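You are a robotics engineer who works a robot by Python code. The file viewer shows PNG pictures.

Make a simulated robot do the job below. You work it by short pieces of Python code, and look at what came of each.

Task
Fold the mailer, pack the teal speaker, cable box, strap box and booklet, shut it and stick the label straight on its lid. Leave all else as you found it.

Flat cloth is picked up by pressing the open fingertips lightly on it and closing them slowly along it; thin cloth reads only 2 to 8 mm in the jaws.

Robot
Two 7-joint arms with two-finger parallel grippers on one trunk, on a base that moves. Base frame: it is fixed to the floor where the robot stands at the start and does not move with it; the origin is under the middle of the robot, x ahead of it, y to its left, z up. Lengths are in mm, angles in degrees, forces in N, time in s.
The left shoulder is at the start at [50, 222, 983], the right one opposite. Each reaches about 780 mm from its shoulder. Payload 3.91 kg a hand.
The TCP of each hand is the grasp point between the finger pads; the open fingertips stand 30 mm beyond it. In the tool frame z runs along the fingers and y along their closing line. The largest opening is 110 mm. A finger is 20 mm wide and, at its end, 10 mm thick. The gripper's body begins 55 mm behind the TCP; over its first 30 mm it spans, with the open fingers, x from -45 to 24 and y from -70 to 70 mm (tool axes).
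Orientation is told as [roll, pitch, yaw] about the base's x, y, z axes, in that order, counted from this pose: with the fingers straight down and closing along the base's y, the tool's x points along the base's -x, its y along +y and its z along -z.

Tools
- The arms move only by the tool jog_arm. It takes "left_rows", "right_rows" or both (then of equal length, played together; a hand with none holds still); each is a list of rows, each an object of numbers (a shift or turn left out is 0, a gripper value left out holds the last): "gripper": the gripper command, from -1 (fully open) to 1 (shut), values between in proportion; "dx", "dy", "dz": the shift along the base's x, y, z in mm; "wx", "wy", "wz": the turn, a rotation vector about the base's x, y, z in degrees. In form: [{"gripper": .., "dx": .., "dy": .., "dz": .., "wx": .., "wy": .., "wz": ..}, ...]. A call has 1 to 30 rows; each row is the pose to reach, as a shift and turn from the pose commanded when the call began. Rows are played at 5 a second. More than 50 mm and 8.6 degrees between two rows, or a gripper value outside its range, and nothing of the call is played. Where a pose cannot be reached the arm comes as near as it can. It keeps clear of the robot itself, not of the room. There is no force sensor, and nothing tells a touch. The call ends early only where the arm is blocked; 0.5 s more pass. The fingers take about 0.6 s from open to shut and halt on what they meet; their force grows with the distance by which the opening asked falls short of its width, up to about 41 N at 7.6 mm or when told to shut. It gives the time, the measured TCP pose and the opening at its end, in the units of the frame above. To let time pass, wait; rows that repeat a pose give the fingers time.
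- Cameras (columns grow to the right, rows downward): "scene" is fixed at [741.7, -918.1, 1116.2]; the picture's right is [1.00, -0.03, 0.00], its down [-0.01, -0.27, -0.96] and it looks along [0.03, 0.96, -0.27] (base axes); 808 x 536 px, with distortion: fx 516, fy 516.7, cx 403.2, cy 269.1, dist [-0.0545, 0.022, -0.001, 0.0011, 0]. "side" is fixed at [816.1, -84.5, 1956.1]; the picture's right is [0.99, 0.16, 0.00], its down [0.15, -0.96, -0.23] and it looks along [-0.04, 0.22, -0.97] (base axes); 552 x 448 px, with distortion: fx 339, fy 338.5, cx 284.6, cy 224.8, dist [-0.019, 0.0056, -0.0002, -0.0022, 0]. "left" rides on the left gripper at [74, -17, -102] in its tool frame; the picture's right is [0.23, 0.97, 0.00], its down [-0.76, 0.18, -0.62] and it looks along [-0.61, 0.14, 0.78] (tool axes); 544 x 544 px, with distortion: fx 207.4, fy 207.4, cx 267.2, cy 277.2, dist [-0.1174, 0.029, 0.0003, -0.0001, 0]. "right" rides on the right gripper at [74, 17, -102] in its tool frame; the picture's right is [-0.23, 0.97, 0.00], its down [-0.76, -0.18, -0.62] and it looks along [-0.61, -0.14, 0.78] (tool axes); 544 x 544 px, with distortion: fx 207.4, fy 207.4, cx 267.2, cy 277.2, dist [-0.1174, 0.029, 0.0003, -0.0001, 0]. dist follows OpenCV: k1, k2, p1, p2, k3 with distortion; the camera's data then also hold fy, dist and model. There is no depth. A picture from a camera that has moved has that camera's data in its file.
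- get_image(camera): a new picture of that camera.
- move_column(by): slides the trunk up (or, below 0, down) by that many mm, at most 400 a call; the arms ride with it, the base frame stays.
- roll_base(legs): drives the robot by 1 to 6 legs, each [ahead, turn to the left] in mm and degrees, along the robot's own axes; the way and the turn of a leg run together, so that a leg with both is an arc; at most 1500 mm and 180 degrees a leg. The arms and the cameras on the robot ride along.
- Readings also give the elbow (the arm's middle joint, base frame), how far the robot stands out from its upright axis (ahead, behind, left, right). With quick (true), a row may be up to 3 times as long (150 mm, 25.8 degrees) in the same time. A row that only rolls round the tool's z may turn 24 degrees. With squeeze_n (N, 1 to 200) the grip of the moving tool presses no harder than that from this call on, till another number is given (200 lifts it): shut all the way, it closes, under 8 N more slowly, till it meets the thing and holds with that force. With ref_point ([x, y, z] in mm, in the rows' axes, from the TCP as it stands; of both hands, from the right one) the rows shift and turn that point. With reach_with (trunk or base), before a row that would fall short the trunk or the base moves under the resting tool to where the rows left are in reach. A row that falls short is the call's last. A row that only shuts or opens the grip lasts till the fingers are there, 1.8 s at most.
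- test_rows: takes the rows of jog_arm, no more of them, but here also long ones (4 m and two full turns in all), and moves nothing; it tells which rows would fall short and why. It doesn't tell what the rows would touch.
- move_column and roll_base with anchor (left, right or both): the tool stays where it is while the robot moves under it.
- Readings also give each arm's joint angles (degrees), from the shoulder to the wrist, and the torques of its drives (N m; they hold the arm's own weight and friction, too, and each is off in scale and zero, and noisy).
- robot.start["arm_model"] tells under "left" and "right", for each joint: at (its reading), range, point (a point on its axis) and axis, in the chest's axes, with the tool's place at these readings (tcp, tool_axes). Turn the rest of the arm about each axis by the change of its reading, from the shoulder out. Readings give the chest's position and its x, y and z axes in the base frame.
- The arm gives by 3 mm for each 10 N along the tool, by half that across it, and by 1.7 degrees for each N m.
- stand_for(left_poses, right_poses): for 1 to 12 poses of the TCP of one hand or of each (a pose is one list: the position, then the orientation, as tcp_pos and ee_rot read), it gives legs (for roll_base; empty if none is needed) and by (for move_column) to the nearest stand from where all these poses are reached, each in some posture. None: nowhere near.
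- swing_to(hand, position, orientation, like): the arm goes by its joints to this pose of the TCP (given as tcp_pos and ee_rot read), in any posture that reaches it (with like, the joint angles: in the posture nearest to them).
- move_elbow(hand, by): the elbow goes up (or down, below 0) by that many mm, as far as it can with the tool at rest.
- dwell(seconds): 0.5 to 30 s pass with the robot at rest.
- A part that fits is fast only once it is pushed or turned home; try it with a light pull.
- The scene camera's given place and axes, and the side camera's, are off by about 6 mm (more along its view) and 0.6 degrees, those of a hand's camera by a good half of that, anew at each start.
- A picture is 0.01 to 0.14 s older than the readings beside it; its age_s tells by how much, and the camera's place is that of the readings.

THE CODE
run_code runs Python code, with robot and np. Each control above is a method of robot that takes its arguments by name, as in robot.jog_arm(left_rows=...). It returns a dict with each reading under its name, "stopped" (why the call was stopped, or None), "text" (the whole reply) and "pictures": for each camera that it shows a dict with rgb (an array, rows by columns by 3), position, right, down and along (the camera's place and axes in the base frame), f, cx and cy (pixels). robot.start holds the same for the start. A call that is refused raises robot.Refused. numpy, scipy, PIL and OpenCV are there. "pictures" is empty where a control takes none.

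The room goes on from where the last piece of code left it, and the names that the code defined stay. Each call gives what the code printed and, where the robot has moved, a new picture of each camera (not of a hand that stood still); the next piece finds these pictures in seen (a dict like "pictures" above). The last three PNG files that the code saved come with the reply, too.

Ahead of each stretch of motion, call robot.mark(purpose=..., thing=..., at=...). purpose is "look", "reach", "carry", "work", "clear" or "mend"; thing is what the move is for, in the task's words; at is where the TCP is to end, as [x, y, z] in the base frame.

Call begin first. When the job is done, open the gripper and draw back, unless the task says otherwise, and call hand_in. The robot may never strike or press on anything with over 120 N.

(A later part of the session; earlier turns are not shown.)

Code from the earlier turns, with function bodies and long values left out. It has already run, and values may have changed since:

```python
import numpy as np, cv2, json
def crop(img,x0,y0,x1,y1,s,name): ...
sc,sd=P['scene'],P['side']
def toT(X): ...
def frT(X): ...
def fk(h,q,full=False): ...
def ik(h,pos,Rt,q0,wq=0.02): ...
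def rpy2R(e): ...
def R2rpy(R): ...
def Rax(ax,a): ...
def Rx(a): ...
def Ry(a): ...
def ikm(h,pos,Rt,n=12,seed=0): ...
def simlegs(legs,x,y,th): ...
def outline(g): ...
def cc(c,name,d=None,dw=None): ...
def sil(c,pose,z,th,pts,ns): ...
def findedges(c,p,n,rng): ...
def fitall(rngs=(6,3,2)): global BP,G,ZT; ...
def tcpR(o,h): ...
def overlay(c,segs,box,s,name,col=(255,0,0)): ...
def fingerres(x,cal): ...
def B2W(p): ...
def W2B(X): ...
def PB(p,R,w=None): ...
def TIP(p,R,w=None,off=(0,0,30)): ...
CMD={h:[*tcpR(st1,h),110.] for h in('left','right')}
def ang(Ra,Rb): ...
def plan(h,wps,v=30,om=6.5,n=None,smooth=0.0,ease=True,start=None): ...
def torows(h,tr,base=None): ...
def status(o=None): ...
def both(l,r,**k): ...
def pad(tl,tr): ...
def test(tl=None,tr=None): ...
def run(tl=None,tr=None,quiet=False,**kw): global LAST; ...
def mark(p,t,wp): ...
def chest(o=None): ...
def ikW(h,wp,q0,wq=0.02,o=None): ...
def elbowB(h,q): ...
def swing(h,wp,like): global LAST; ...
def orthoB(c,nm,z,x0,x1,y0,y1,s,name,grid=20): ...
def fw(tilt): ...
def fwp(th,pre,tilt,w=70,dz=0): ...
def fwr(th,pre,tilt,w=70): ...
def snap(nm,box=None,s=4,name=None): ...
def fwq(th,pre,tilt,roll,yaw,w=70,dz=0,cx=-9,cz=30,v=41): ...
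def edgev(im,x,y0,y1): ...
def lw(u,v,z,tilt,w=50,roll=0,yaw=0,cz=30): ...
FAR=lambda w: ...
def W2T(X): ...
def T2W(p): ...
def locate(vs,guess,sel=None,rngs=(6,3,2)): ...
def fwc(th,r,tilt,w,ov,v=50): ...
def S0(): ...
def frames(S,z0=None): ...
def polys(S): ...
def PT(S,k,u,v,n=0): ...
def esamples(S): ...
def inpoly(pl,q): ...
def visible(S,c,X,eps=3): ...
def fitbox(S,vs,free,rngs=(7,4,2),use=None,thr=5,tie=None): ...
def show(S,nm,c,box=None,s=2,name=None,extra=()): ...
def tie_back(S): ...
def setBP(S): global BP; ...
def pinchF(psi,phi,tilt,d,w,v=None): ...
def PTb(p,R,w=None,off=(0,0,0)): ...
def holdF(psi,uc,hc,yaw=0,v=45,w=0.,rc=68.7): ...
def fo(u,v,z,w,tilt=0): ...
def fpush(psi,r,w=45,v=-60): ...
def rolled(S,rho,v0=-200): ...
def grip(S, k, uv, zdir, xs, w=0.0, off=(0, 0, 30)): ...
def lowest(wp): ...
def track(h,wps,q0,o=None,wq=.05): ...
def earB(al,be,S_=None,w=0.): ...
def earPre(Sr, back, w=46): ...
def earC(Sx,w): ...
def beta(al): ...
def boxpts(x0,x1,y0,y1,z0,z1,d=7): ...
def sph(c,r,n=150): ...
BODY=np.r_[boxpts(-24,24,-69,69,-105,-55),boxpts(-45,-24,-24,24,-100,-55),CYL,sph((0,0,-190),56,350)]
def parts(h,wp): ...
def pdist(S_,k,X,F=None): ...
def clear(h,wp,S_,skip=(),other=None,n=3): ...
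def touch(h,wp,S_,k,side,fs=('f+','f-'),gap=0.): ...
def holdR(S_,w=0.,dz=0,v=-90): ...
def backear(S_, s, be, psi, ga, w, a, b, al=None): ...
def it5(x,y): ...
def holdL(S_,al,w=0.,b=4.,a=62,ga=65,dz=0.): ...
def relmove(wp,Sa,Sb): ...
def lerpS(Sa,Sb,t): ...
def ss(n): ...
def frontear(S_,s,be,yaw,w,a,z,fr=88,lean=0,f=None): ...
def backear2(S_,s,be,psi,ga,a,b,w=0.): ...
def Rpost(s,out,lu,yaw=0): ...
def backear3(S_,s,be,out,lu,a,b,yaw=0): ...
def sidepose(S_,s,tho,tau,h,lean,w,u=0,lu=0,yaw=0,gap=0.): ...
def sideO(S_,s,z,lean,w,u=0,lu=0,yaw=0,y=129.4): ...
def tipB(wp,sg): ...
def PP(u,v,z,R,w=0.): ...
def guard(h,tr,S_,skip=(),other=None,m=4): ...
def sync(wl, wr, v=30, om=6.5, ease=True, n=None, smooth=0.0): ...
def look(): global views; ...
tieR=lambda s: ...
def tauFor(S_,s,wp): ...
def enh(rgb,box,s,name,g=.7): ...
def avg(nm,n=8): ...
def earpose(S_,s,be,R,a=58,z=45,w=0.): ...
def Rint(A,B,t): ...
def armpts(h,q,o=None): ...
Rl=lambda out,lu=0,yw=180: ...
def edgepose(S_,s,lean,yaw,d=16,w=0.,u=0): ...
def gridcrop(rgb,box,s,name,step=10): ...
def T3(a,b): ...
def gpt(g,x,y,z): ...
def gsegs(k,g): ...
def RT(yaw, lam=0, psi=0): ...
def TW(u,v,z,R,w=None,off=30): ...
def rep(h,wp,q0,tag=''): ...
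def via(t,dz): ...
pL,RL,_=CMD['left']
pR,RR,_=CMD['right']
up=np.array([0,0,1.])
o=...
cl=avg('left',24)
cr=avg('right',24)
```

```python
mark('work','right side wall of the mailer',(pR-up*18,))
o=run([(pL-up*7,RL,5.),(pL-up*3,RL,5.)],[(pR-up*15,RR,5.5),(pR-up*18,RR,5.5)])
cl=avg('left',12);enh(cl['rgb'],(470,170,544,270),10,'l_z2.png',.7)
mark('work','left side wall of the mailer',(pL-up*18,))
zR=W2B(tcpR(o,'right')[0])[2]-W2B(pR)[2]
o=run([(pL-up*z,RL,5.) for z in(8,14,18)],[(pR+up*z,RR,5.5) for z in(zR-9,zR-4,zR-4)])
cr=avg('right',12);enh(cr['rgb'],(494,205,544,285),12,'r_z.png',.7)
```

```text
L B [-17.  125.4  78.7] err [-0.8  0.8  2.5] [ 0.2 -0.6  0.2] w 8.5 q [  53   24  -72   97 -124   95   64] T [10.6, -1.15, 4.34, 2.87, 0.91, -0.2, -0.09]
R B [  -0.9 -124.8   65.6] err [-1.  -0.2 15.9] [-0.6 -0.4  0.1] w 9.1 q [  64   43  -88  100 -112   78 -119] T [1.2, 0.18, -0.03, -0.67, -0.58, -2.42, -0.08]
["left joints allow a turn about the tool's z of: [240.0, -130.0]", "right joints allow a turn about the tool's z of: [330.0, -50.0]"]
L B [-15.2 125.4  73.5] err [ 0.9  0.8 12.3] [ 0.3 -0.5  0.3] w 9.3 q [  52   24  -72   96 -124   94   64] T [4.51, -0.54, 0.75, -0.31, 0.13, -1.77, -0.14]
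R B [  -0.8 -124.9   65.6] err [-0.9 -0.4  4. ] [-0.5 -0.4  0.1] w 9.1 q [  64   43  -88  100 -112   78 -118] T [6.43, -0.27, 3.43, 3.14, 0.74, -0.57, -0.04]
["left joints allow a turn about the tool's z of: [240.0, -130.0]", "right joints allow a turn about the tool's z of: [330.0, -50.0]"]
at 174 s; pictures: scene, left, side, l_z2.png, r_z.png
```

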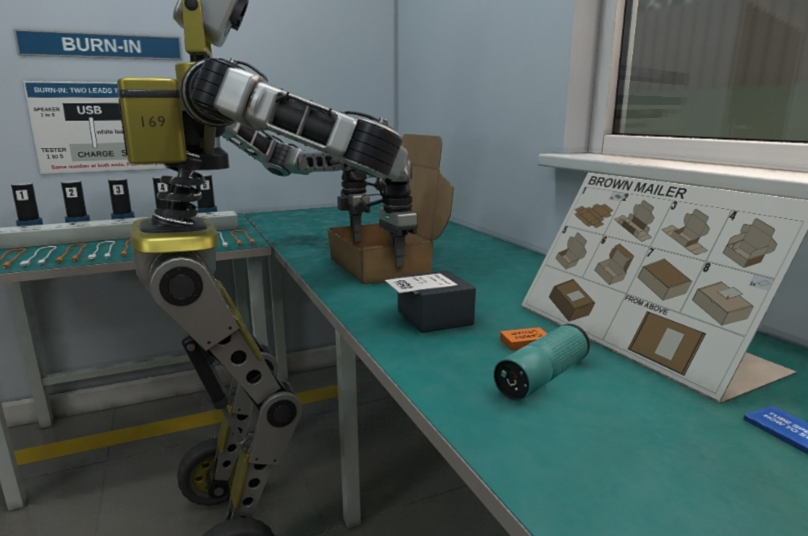

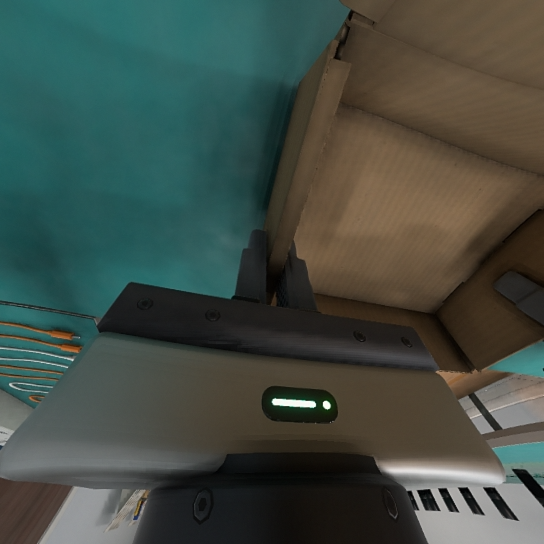

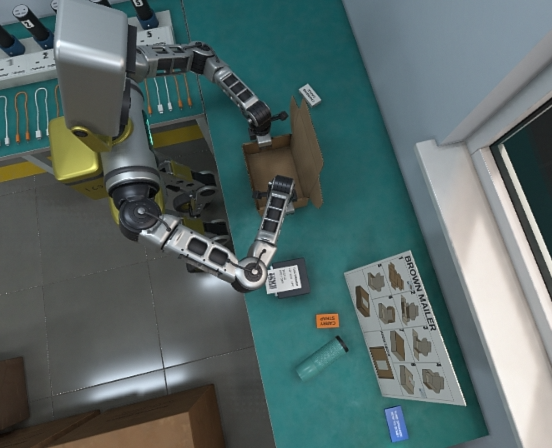

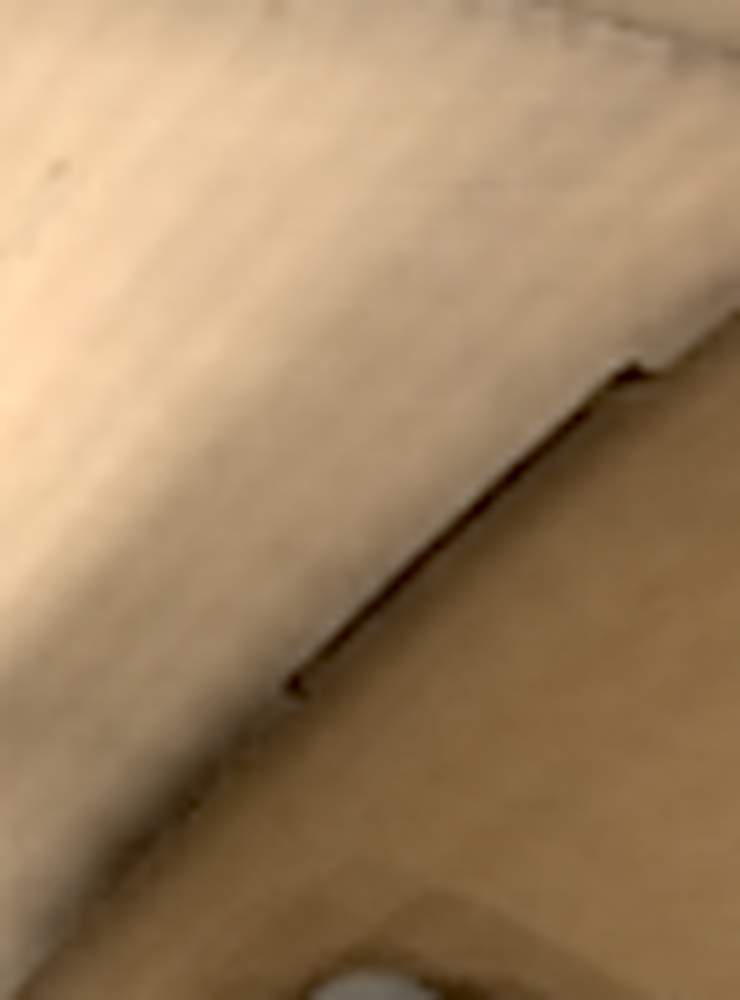

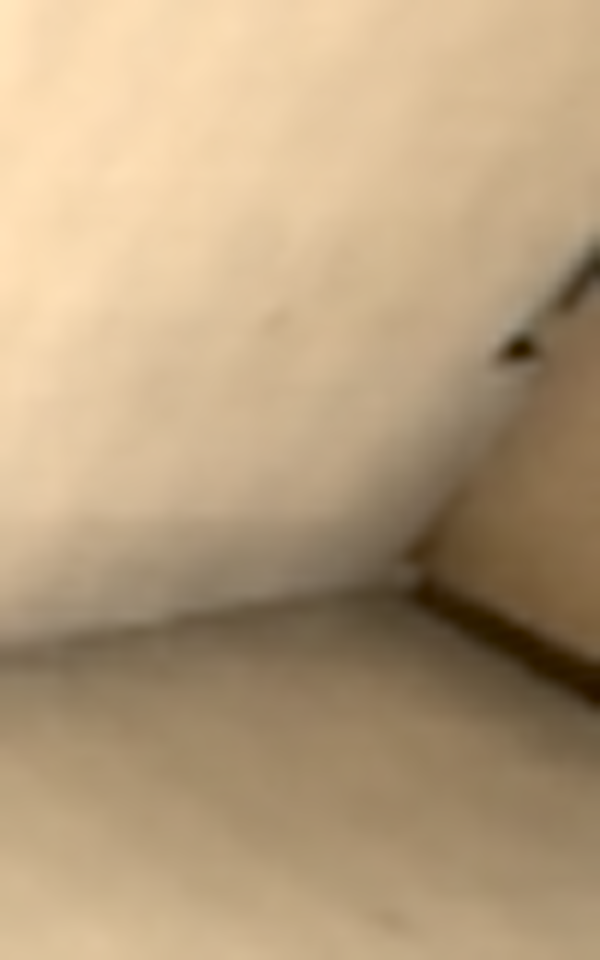

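```python
zL=W2B(tcpR(o,'left')[0])[2]-W2B(pL)[2]
mark('clear','side walls of the mailer',(pR,))
o=run([(pL+up*(zL-5),RL,5.),(pL+up*(zL-4),RL,10.),(pL+up*(zL-3),RL,24.)],[(pR+up*(zR-4),RR,5.5),(pR+up*(zR-4),RR,10.),(pR+up*(zR-3),RR,24.)])
cl=avg('left');cr=avg('right');look()
enh(cl['rgb'],(200,0,544,380),3,'l_z.png');enh(cr['rgb'],(160,0,544,340),3,'r_z.png')
```

```text
L B [-15.5 126.   70.5] err [0.6 1.4 0. ] [-0.4  0.1  0.1] w 24.6 q [  52   24  -72   96 -124   94   64] T [12.37, -0.56, 5.3, 2.82, 0.26, 0.0, -0.1]
R B [  -1.4 -122.8   62.4] err [-1.5  1.7 -0.2] [-0.3  0.1  0. ] w 24.0 q [  64   43  -88  101 -112   78 -118] T [7.76, 1.55, 4.07, 2.53, 0.01, 0.02, -0.06]
["left joints allow a turn about the tool's z of: [240.0, -130.0]", "right joints allow a turn about the tool's z of: [330.0, -50.0]"]
at 176 s; pictures: scene, right, left, side, l_z.png, r_z.png
```

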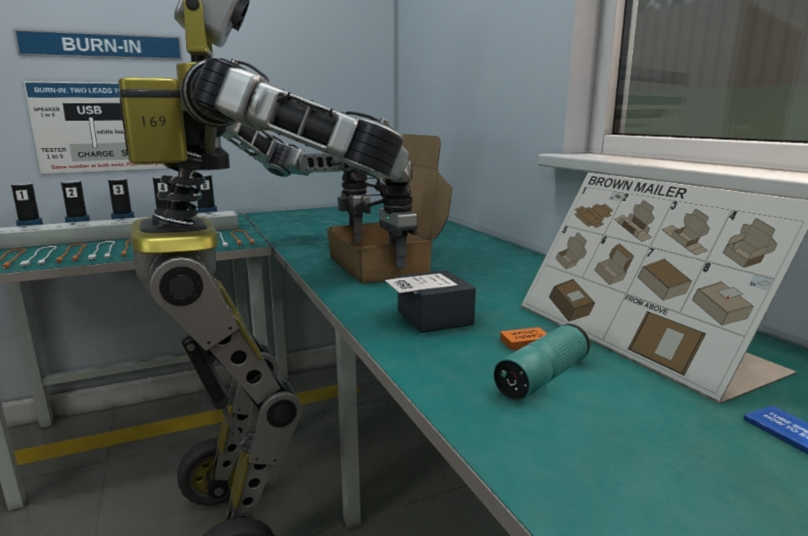

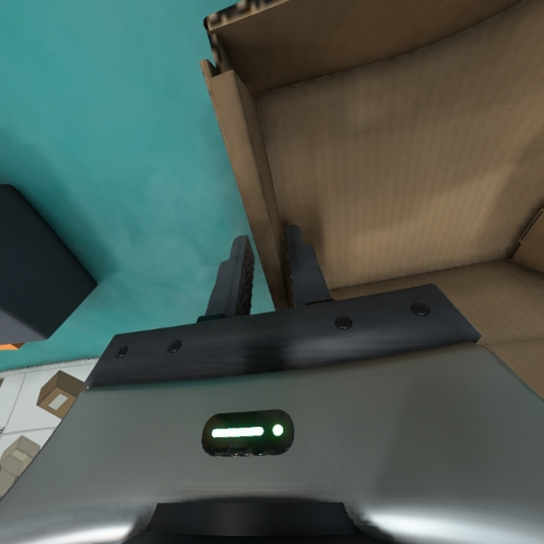

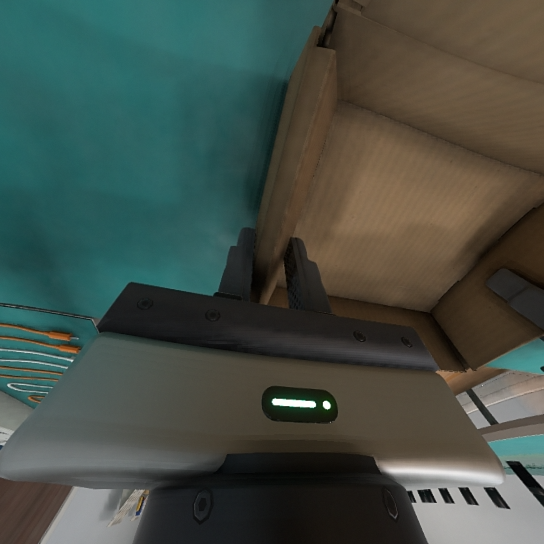

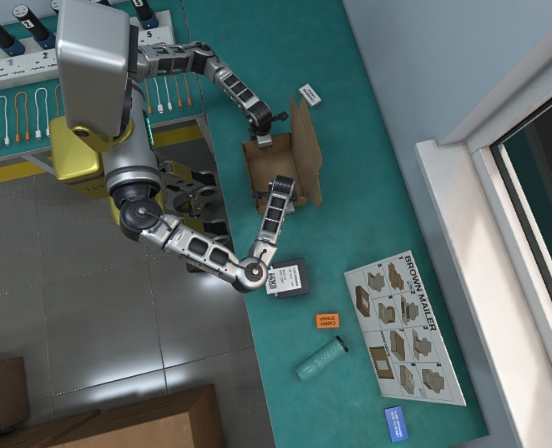

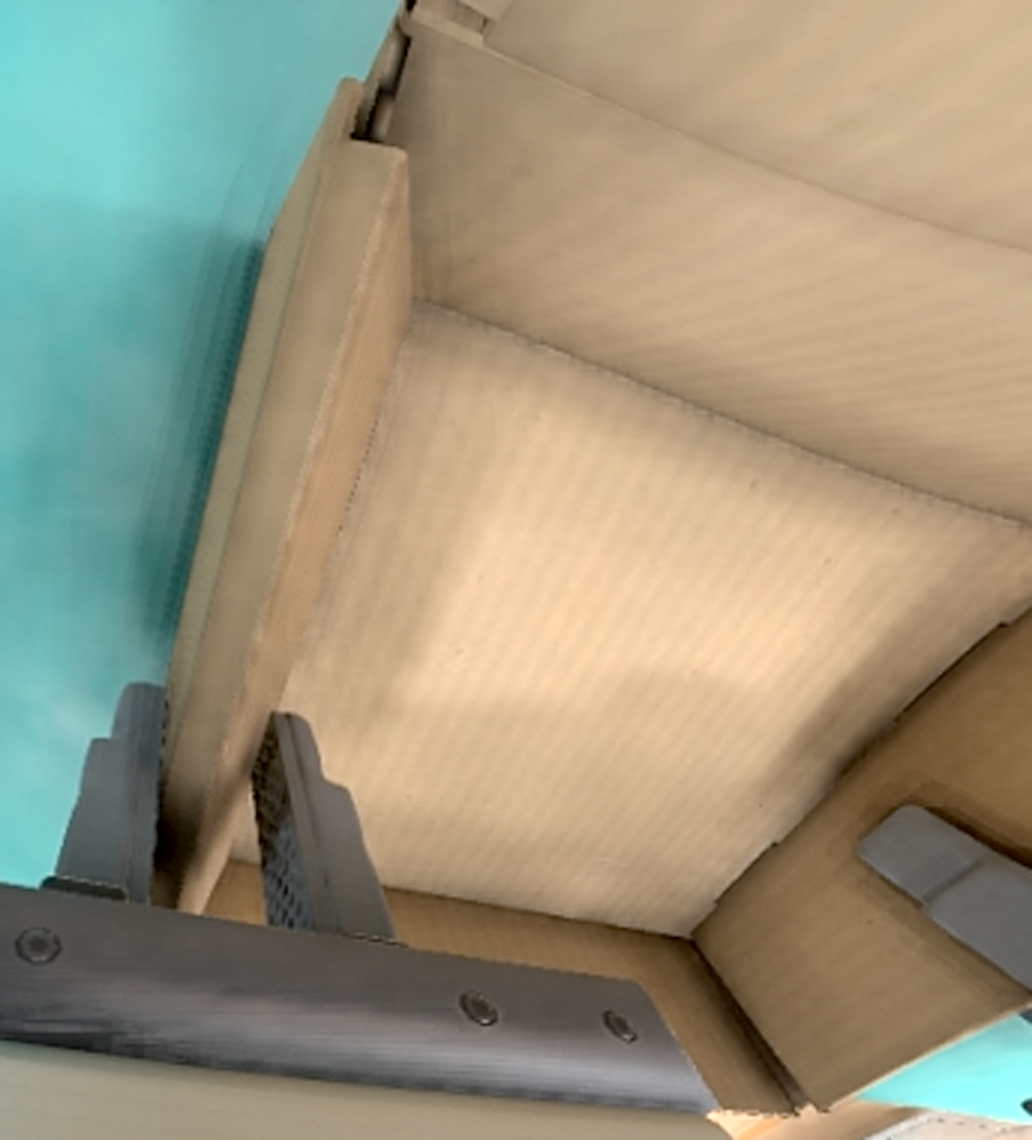

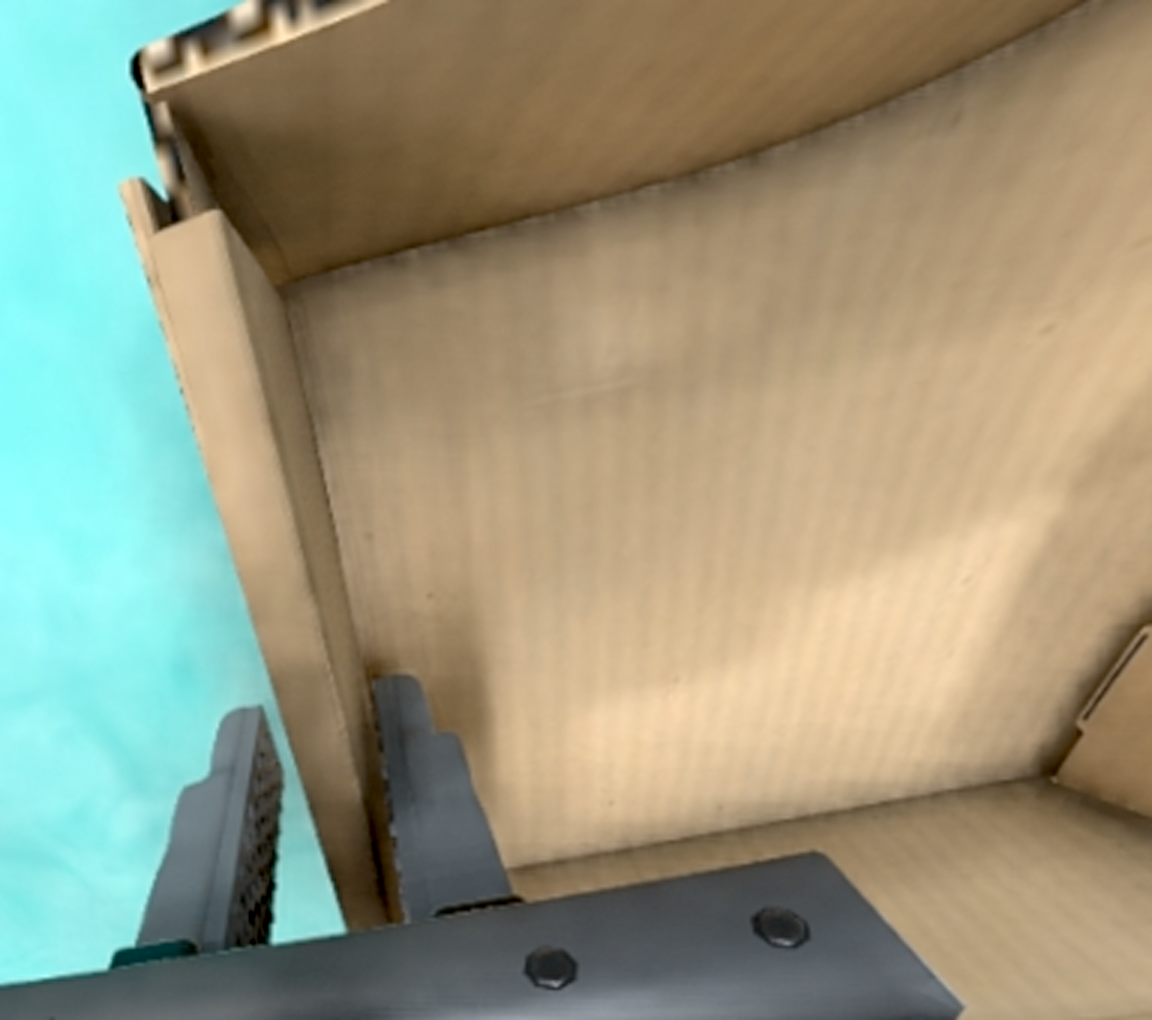

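```python
pL2=CMD['left'][0].copy();cl0=cl
mark('mend','left side wall of the mailer',(pL2,))
o=run([(pL2,RL,14.),(pL2,RL,6.),(pL2,RL,6.)],None)
cl=avg('left',12);cr=avg('right',12)
enh(cl['rgb'],(420,170,544,380),5,'l_z.png');enh(cr['rgb'],(160,0,544,340),3,'r_z.png')
```

```text
L B [-15.8 125.6  70. ] err [ 0.4  1.1 -0.5] [0.2 0.  0.2] w 9.0 q [  52   24  -72   96 -124   94   64] T [11.73, -1.05, 5.02, 3.1, 0.53, -0.23, -0.13]
R B [  -1.4 -122.7   62.2] err [-1.5  1.8 -0.4] [-0.3  0.1  0. ] w 24.0 q [  64   43  -88  100 -112   78 -118] T [7.88, 2.09, 4.12, 2.69, 0.04, 0.03, -0.05]
["left joints allow a turn about the tool's z of: [240.0, -130.0]"]
at 177 s; pictures: scene, left, side, l_z.png, r_z.png
```

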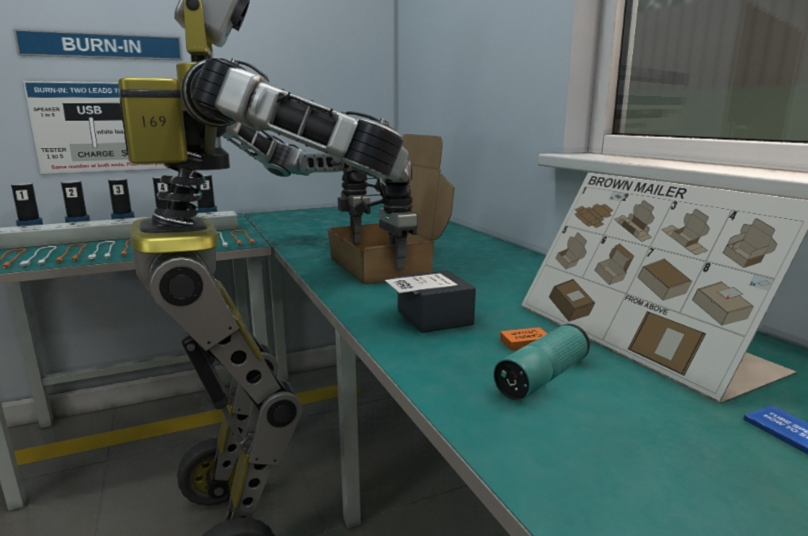

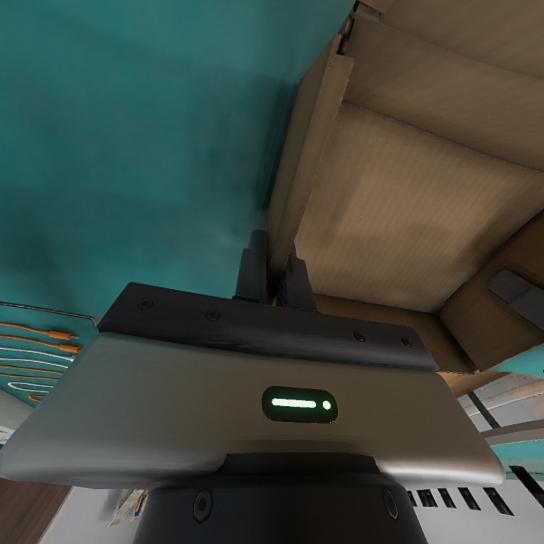

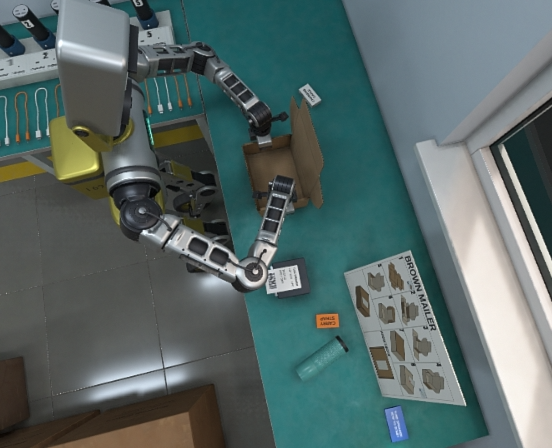

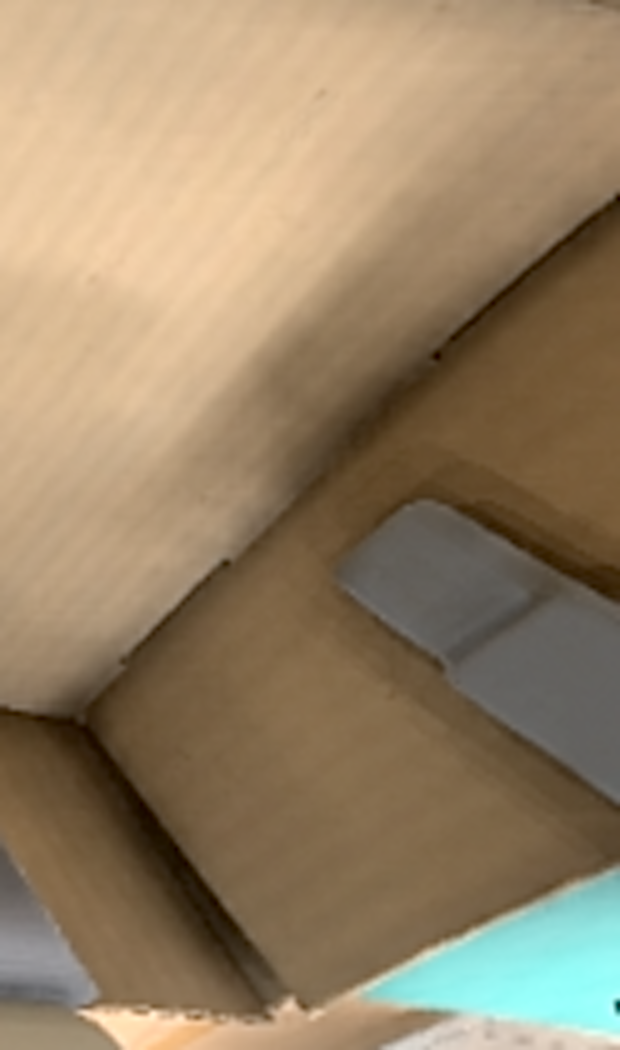

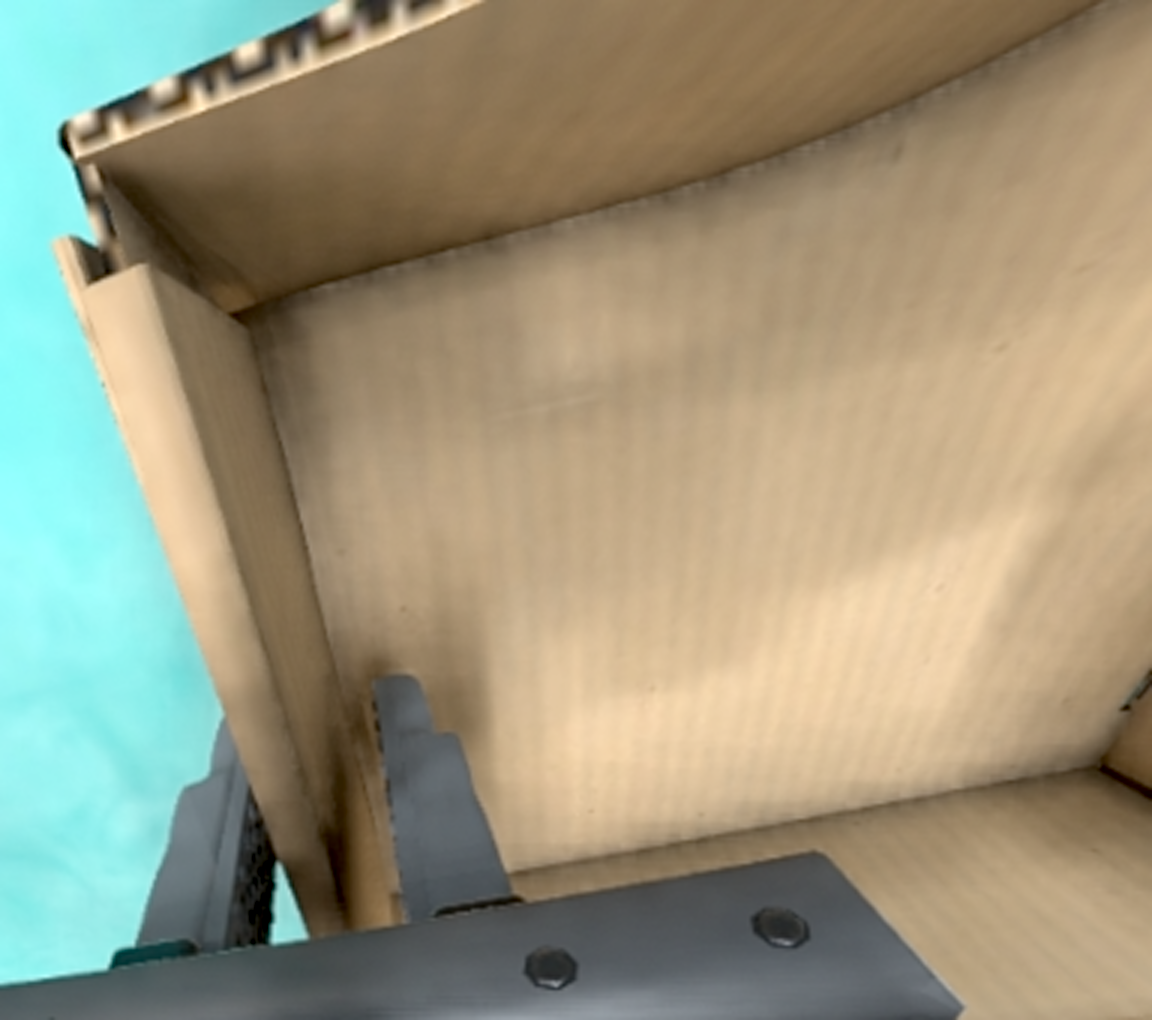

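```python
c=cc(sc,'scene');p,R=tcpR(robot.start,'right')
def boxsegs(p,R,x0,x1,y0,y1,z0,z1):
    c4=[(x0,y0),(x1,y0),(x1,y1),(x0,y1),(x0,y0)]
    return [[p+R@np.array([x,y,z]) for x,y in c4] for z in(z0,z1)]+[[p+R@np.array([x,y,z0]),p+R@np.array([x,y,z1])] for x,y in c4[:4]]
sg=boxsegs(p,R,-24,24,-70,70,-55,-100)+boxsegs(p,R,-10,10,55,65,0,30)+boxsegs(p,R,-10,10,-55,-65,0,30)+boxsegs(p,R,-45,-24,-25,25,-55,-100)
overlay(c,sg,(50,170,170,310),9,'a.png');crop(sc['rgb'],50,170,170,310,9,'b.png');print(BODY.min(0),BODY.max(0))
```

```text
[ -55.93197795  -69.         -245.84      ] [ 55.83273508  69.         -55.        ]
at 177 s; pictures: a.png, b.png
```

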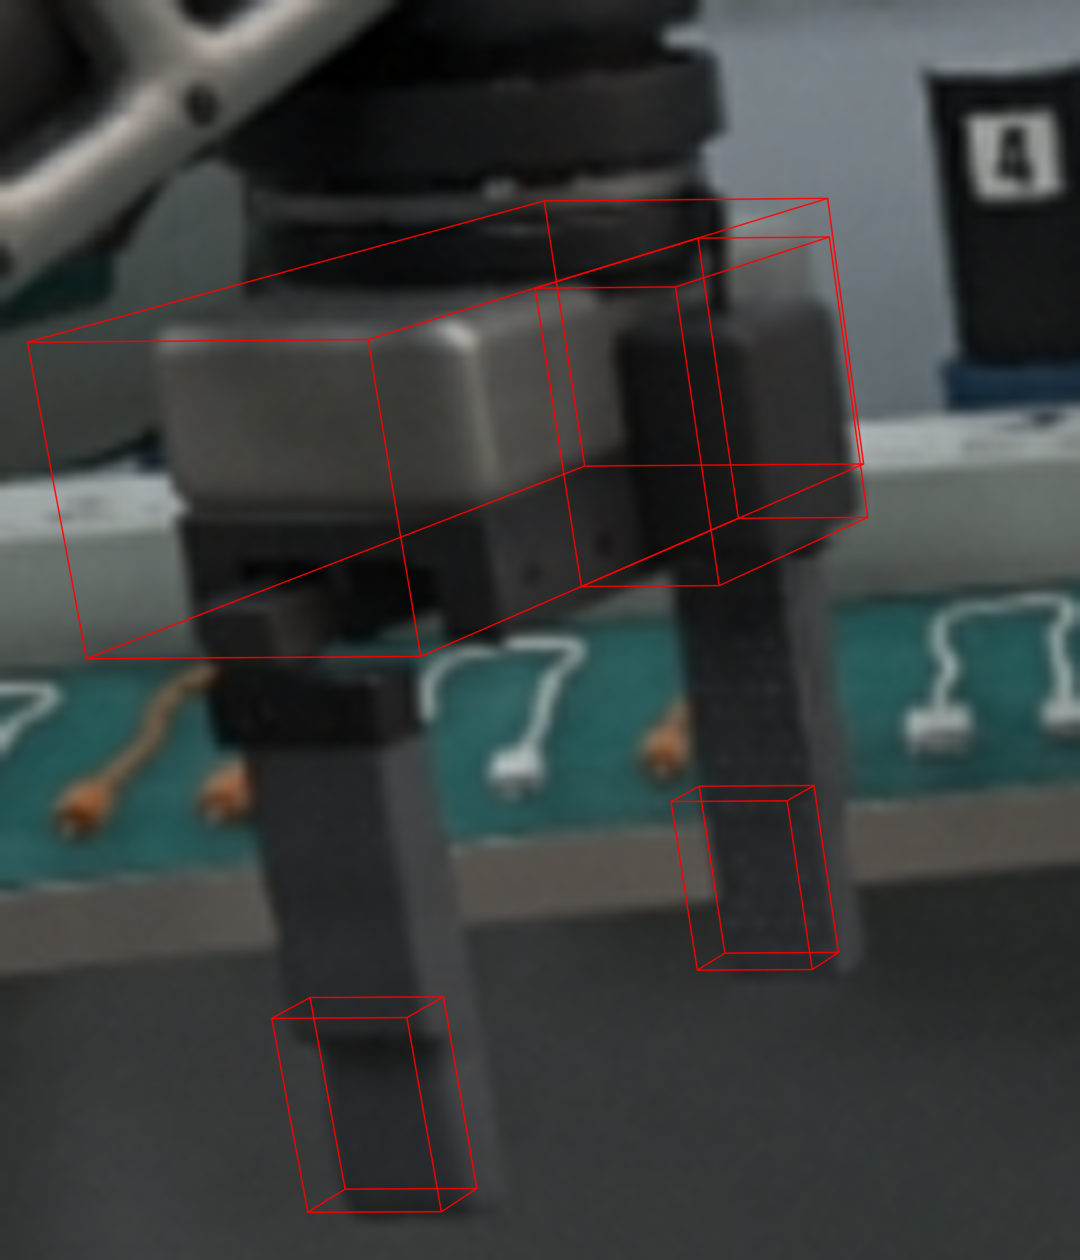

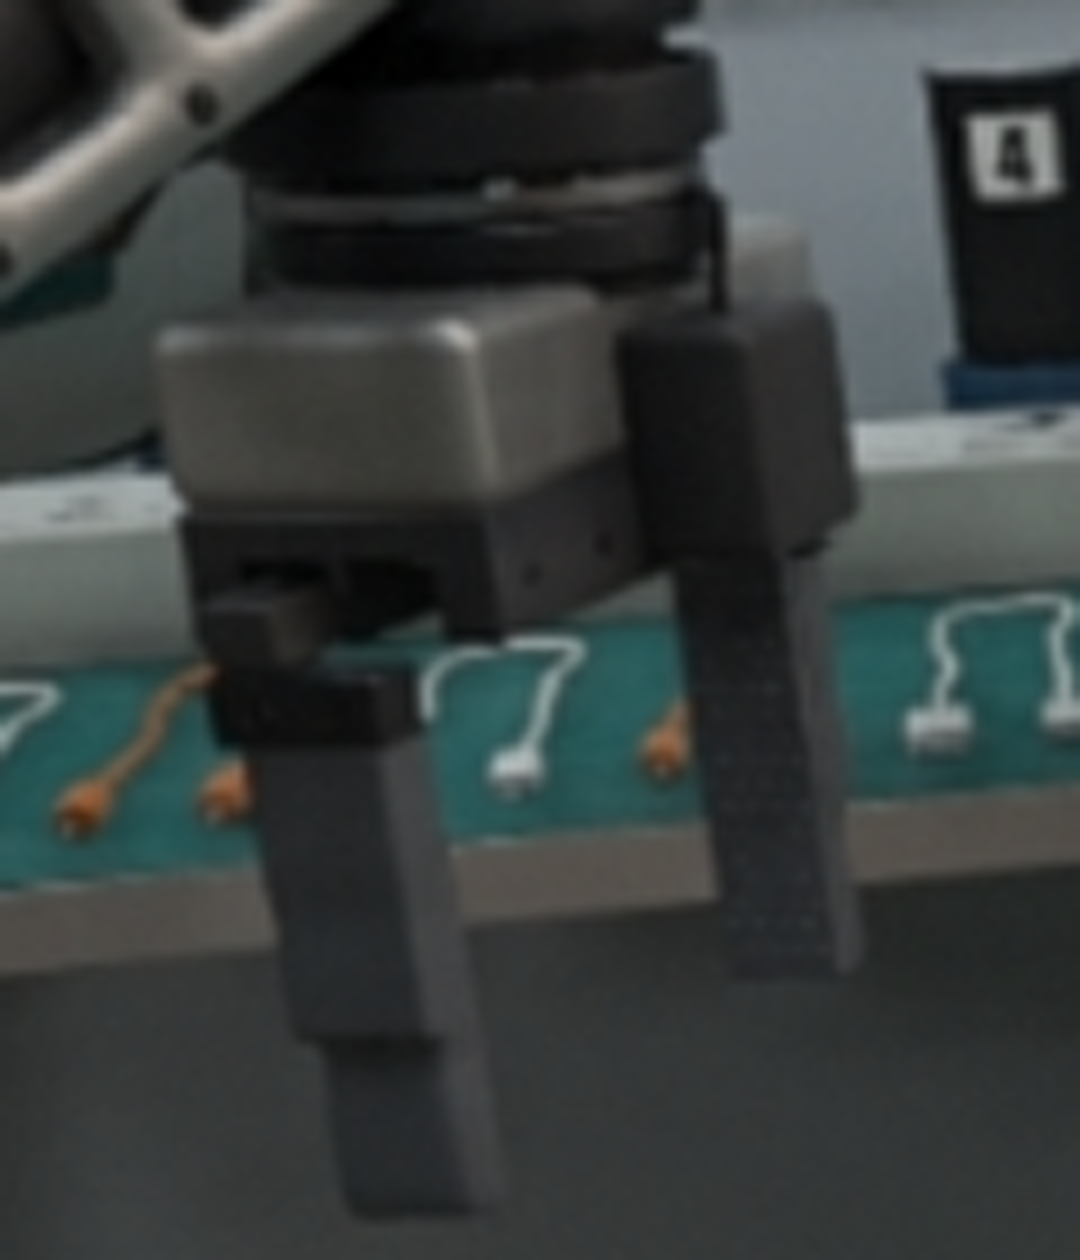

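```python
wl=[PP(-16,125,z,Rpost(1,0,lu,180),6.) for z,lu in((30,0),(14,8),(-2,14),(-7,14))]
tl=plan('left',wl,v=7,om=2.5);print(len(tl));test(tl,None)
mark('work','left side wall of the mailer',tl[-1]);o=run(tl,None)
p,R=tcpR(o,'left');print('tip',W2B(p+R[:,2]*30).round(1),'rail edge',W2B(p+R@[-24,0,-55]).round(1),'block',W2B(p+R@[-45,0,-59.5]).round(1))
cr=avg('right',12);enh(cr['rgb'],(494,205,544,285),12,'r_z.png',.7);SC2=avg('scene',4);enh(SC2['rgb'],(310,170,440,290),8,'sc_z.png')
```

```text
10
TEST every row is in reach
L B [-19.9 122.1  38.1] err [ 3.4 -2.9 16. ] [-0.4  0.4  0.3] w 9.3 q [  47   27  -77  102 -141   85   70] T [-1.54, 1.29, -3.94, -2.13, 1.41, -0.29, -0.28]
R B [  -1.4 -124.4   64. ] err [-1.5  0.2  1.4] [-0.3 -0.   0. ] w 24.0 q [  64   43  -88  100 -112   78 -119] T [7.61, 1.77, 4.06, 2.54, 0.02, -0.01, -0.07]
["left joints allow a turn about the tool's z of: [280.0, -120.0]"]
tip [-12.8 121.9   8.9] rail edge [-56.1 122.2  85.9] block [-77.6 122.1  85.3]
at 179 s; pictures: scene, left, side, r_z.png, sc_z.png
```

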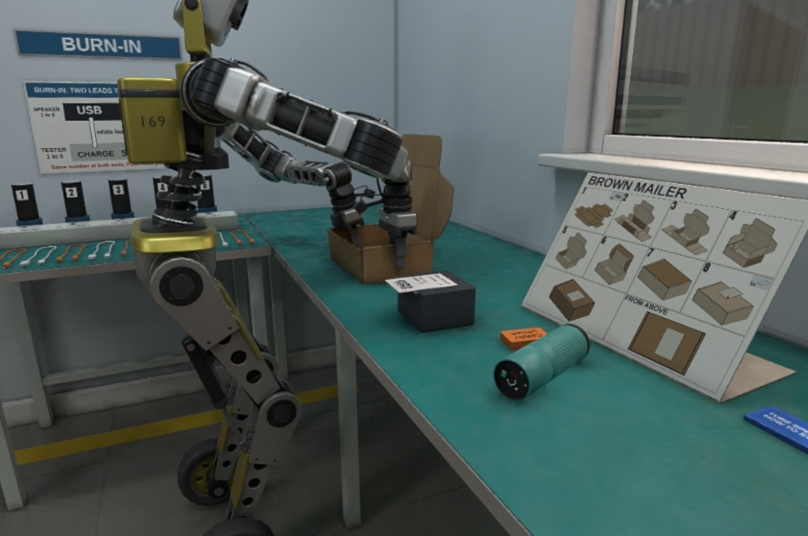

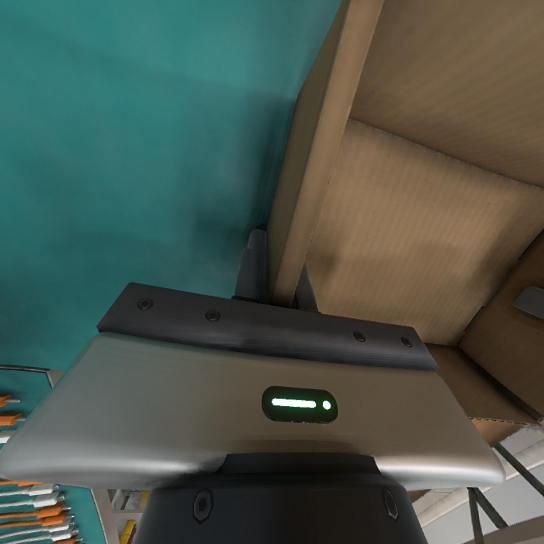

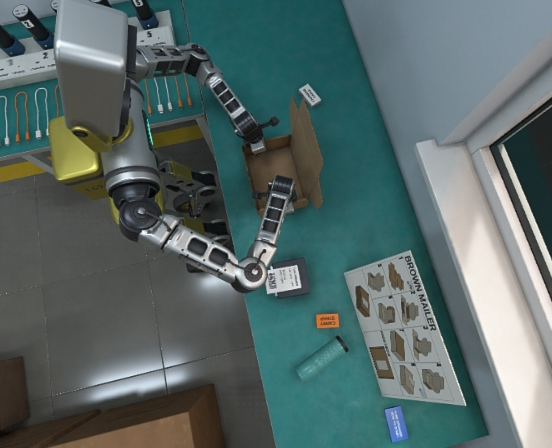

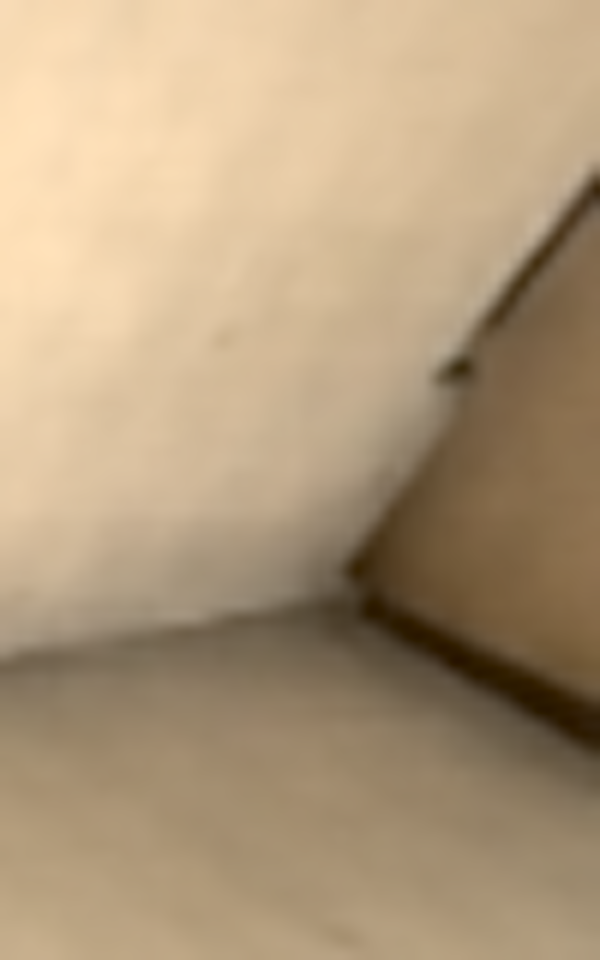

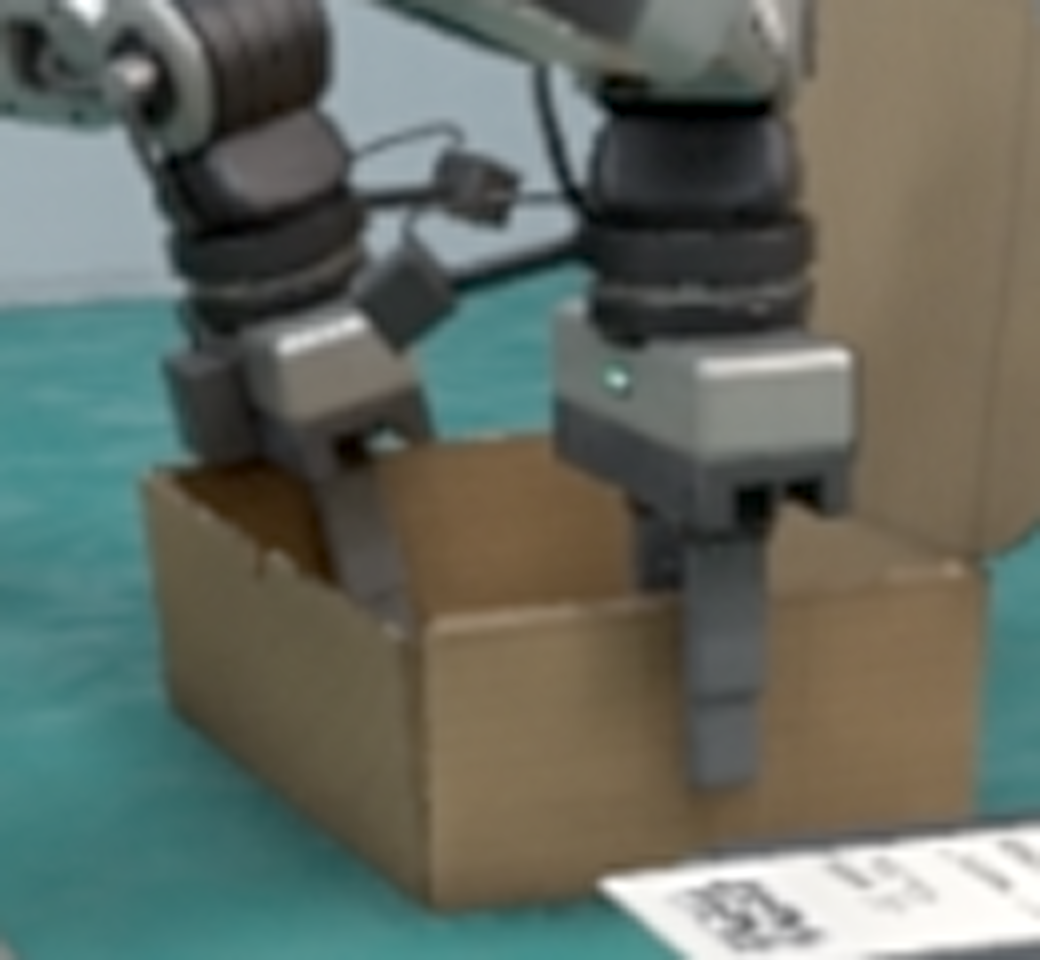

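```python
p0,R0,_=CMD['left']
mark('clear','left side wall of the mailer',(p0+up*22,))
o=run([(p0,R0,11.),(p0,R0,26.),(p0+up*11,R0,26.),(p0+up*22,R0,26.)],None)
cl=avg('left',8);cr=avg('right',12);enh(cr['rgb'],(494,205,544,285),12,'r_z.png',.7);enh(cl['rgb'],(200,0,544,380),3,'l_z.png')
```

```text
L B [-23.6 124.6  44.8] err [-0.3 -0.4  0.7] [ 0.   0.3 -0. ] w 25.7 q [  47   27  -77  104 -141   86   71] T [11.13, 0.35, 5.32, 3.46, -0.08, -0.14, -0.07]
R B [  -1.6 -124.    63.5] err [-1.8  0.5  0.9] [-0.3  0.1  0. ] w 24.0 q [  64   43  -88  101 -112   78 -118] T [7.9, 2.47, 3.97, 2.66, 0.02, -0.02, -0.08]
["left joints allow a turn about the tool's z of: [280.0, -120.0]"]
at 180 s; pictures: scene, left, side, r_z.png, l_z.png
```

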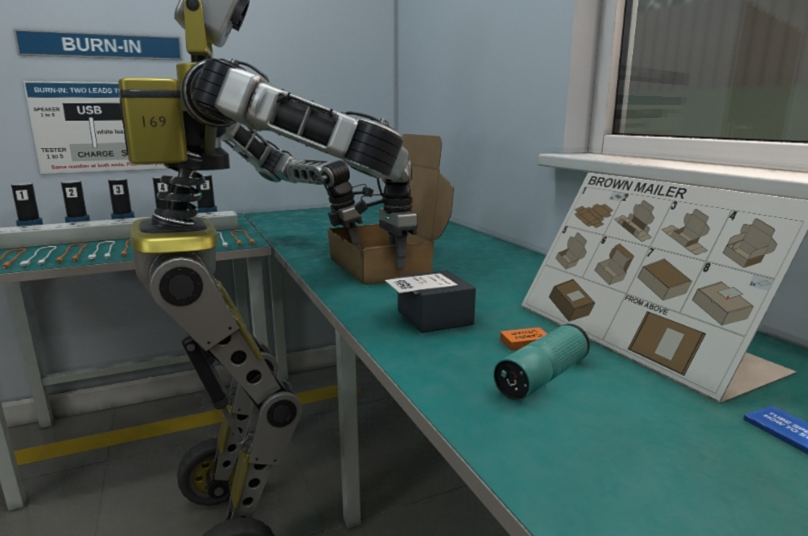

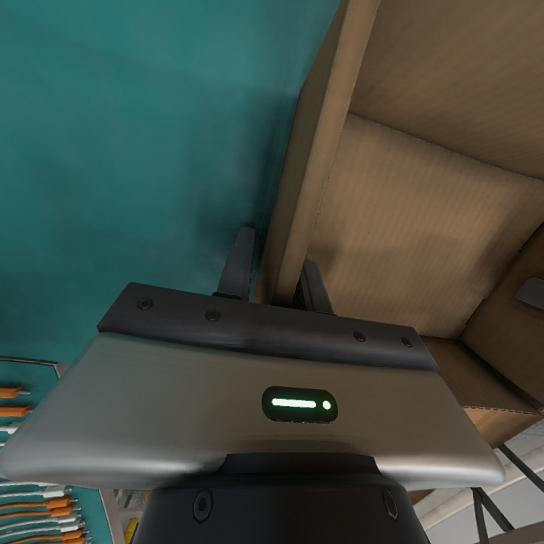

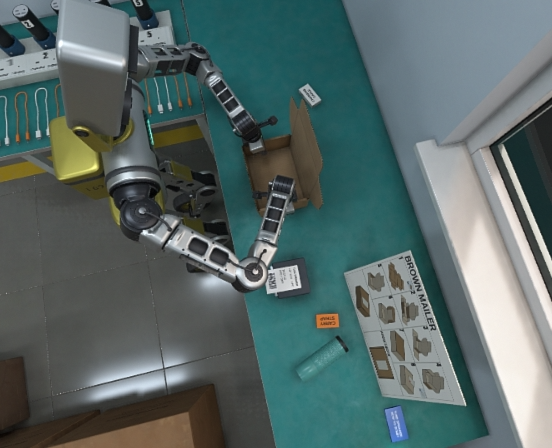

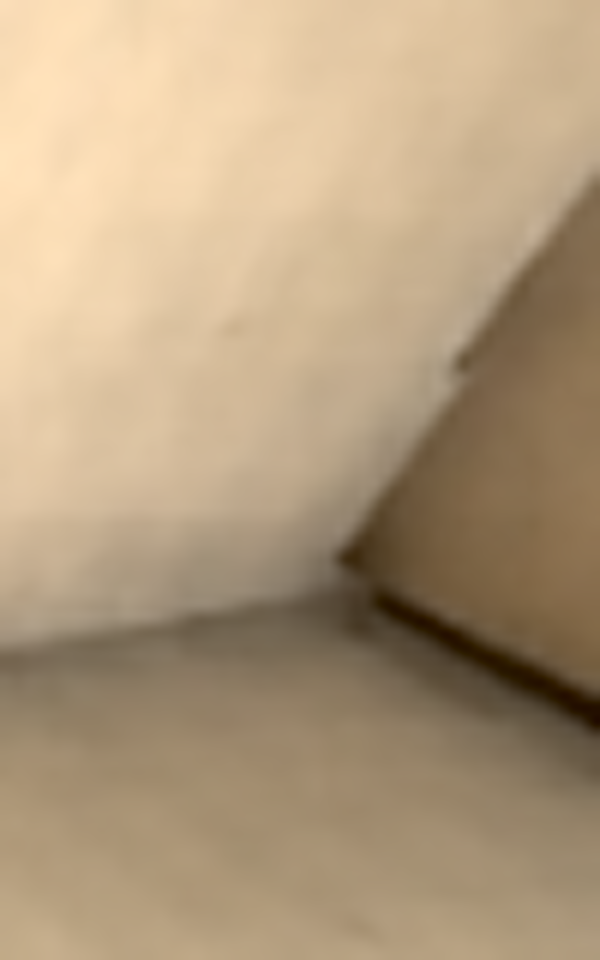

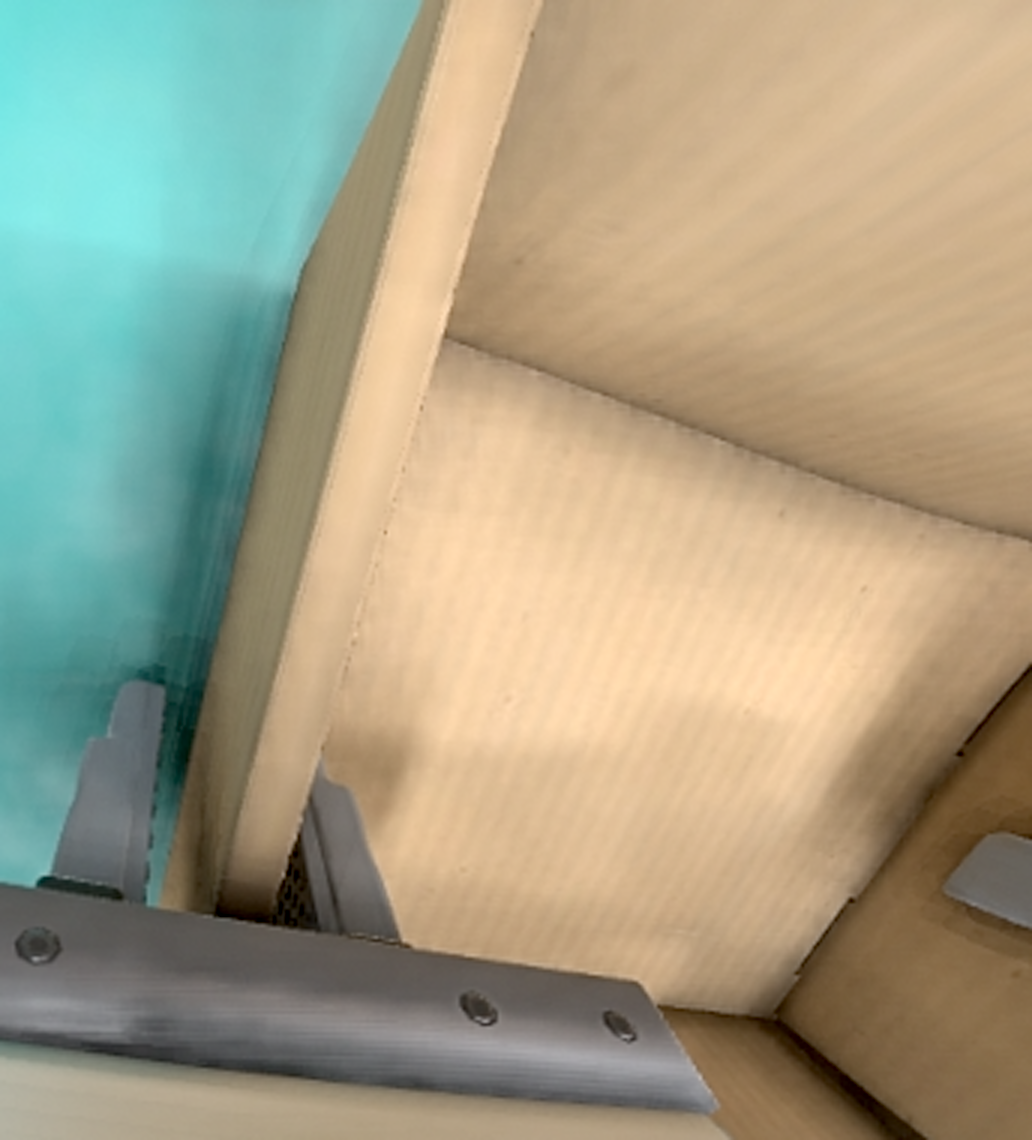

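```python
cl=avg('left',24);enh(cl['rgb'],(450,280,510,350),14,'l_z.png',.7);enh(cl['rgb'],(494,205,544,285),12,'l_z2.png',.7)
```

```text
at 180 s; pictures: l_z.png, l_z2.png
```

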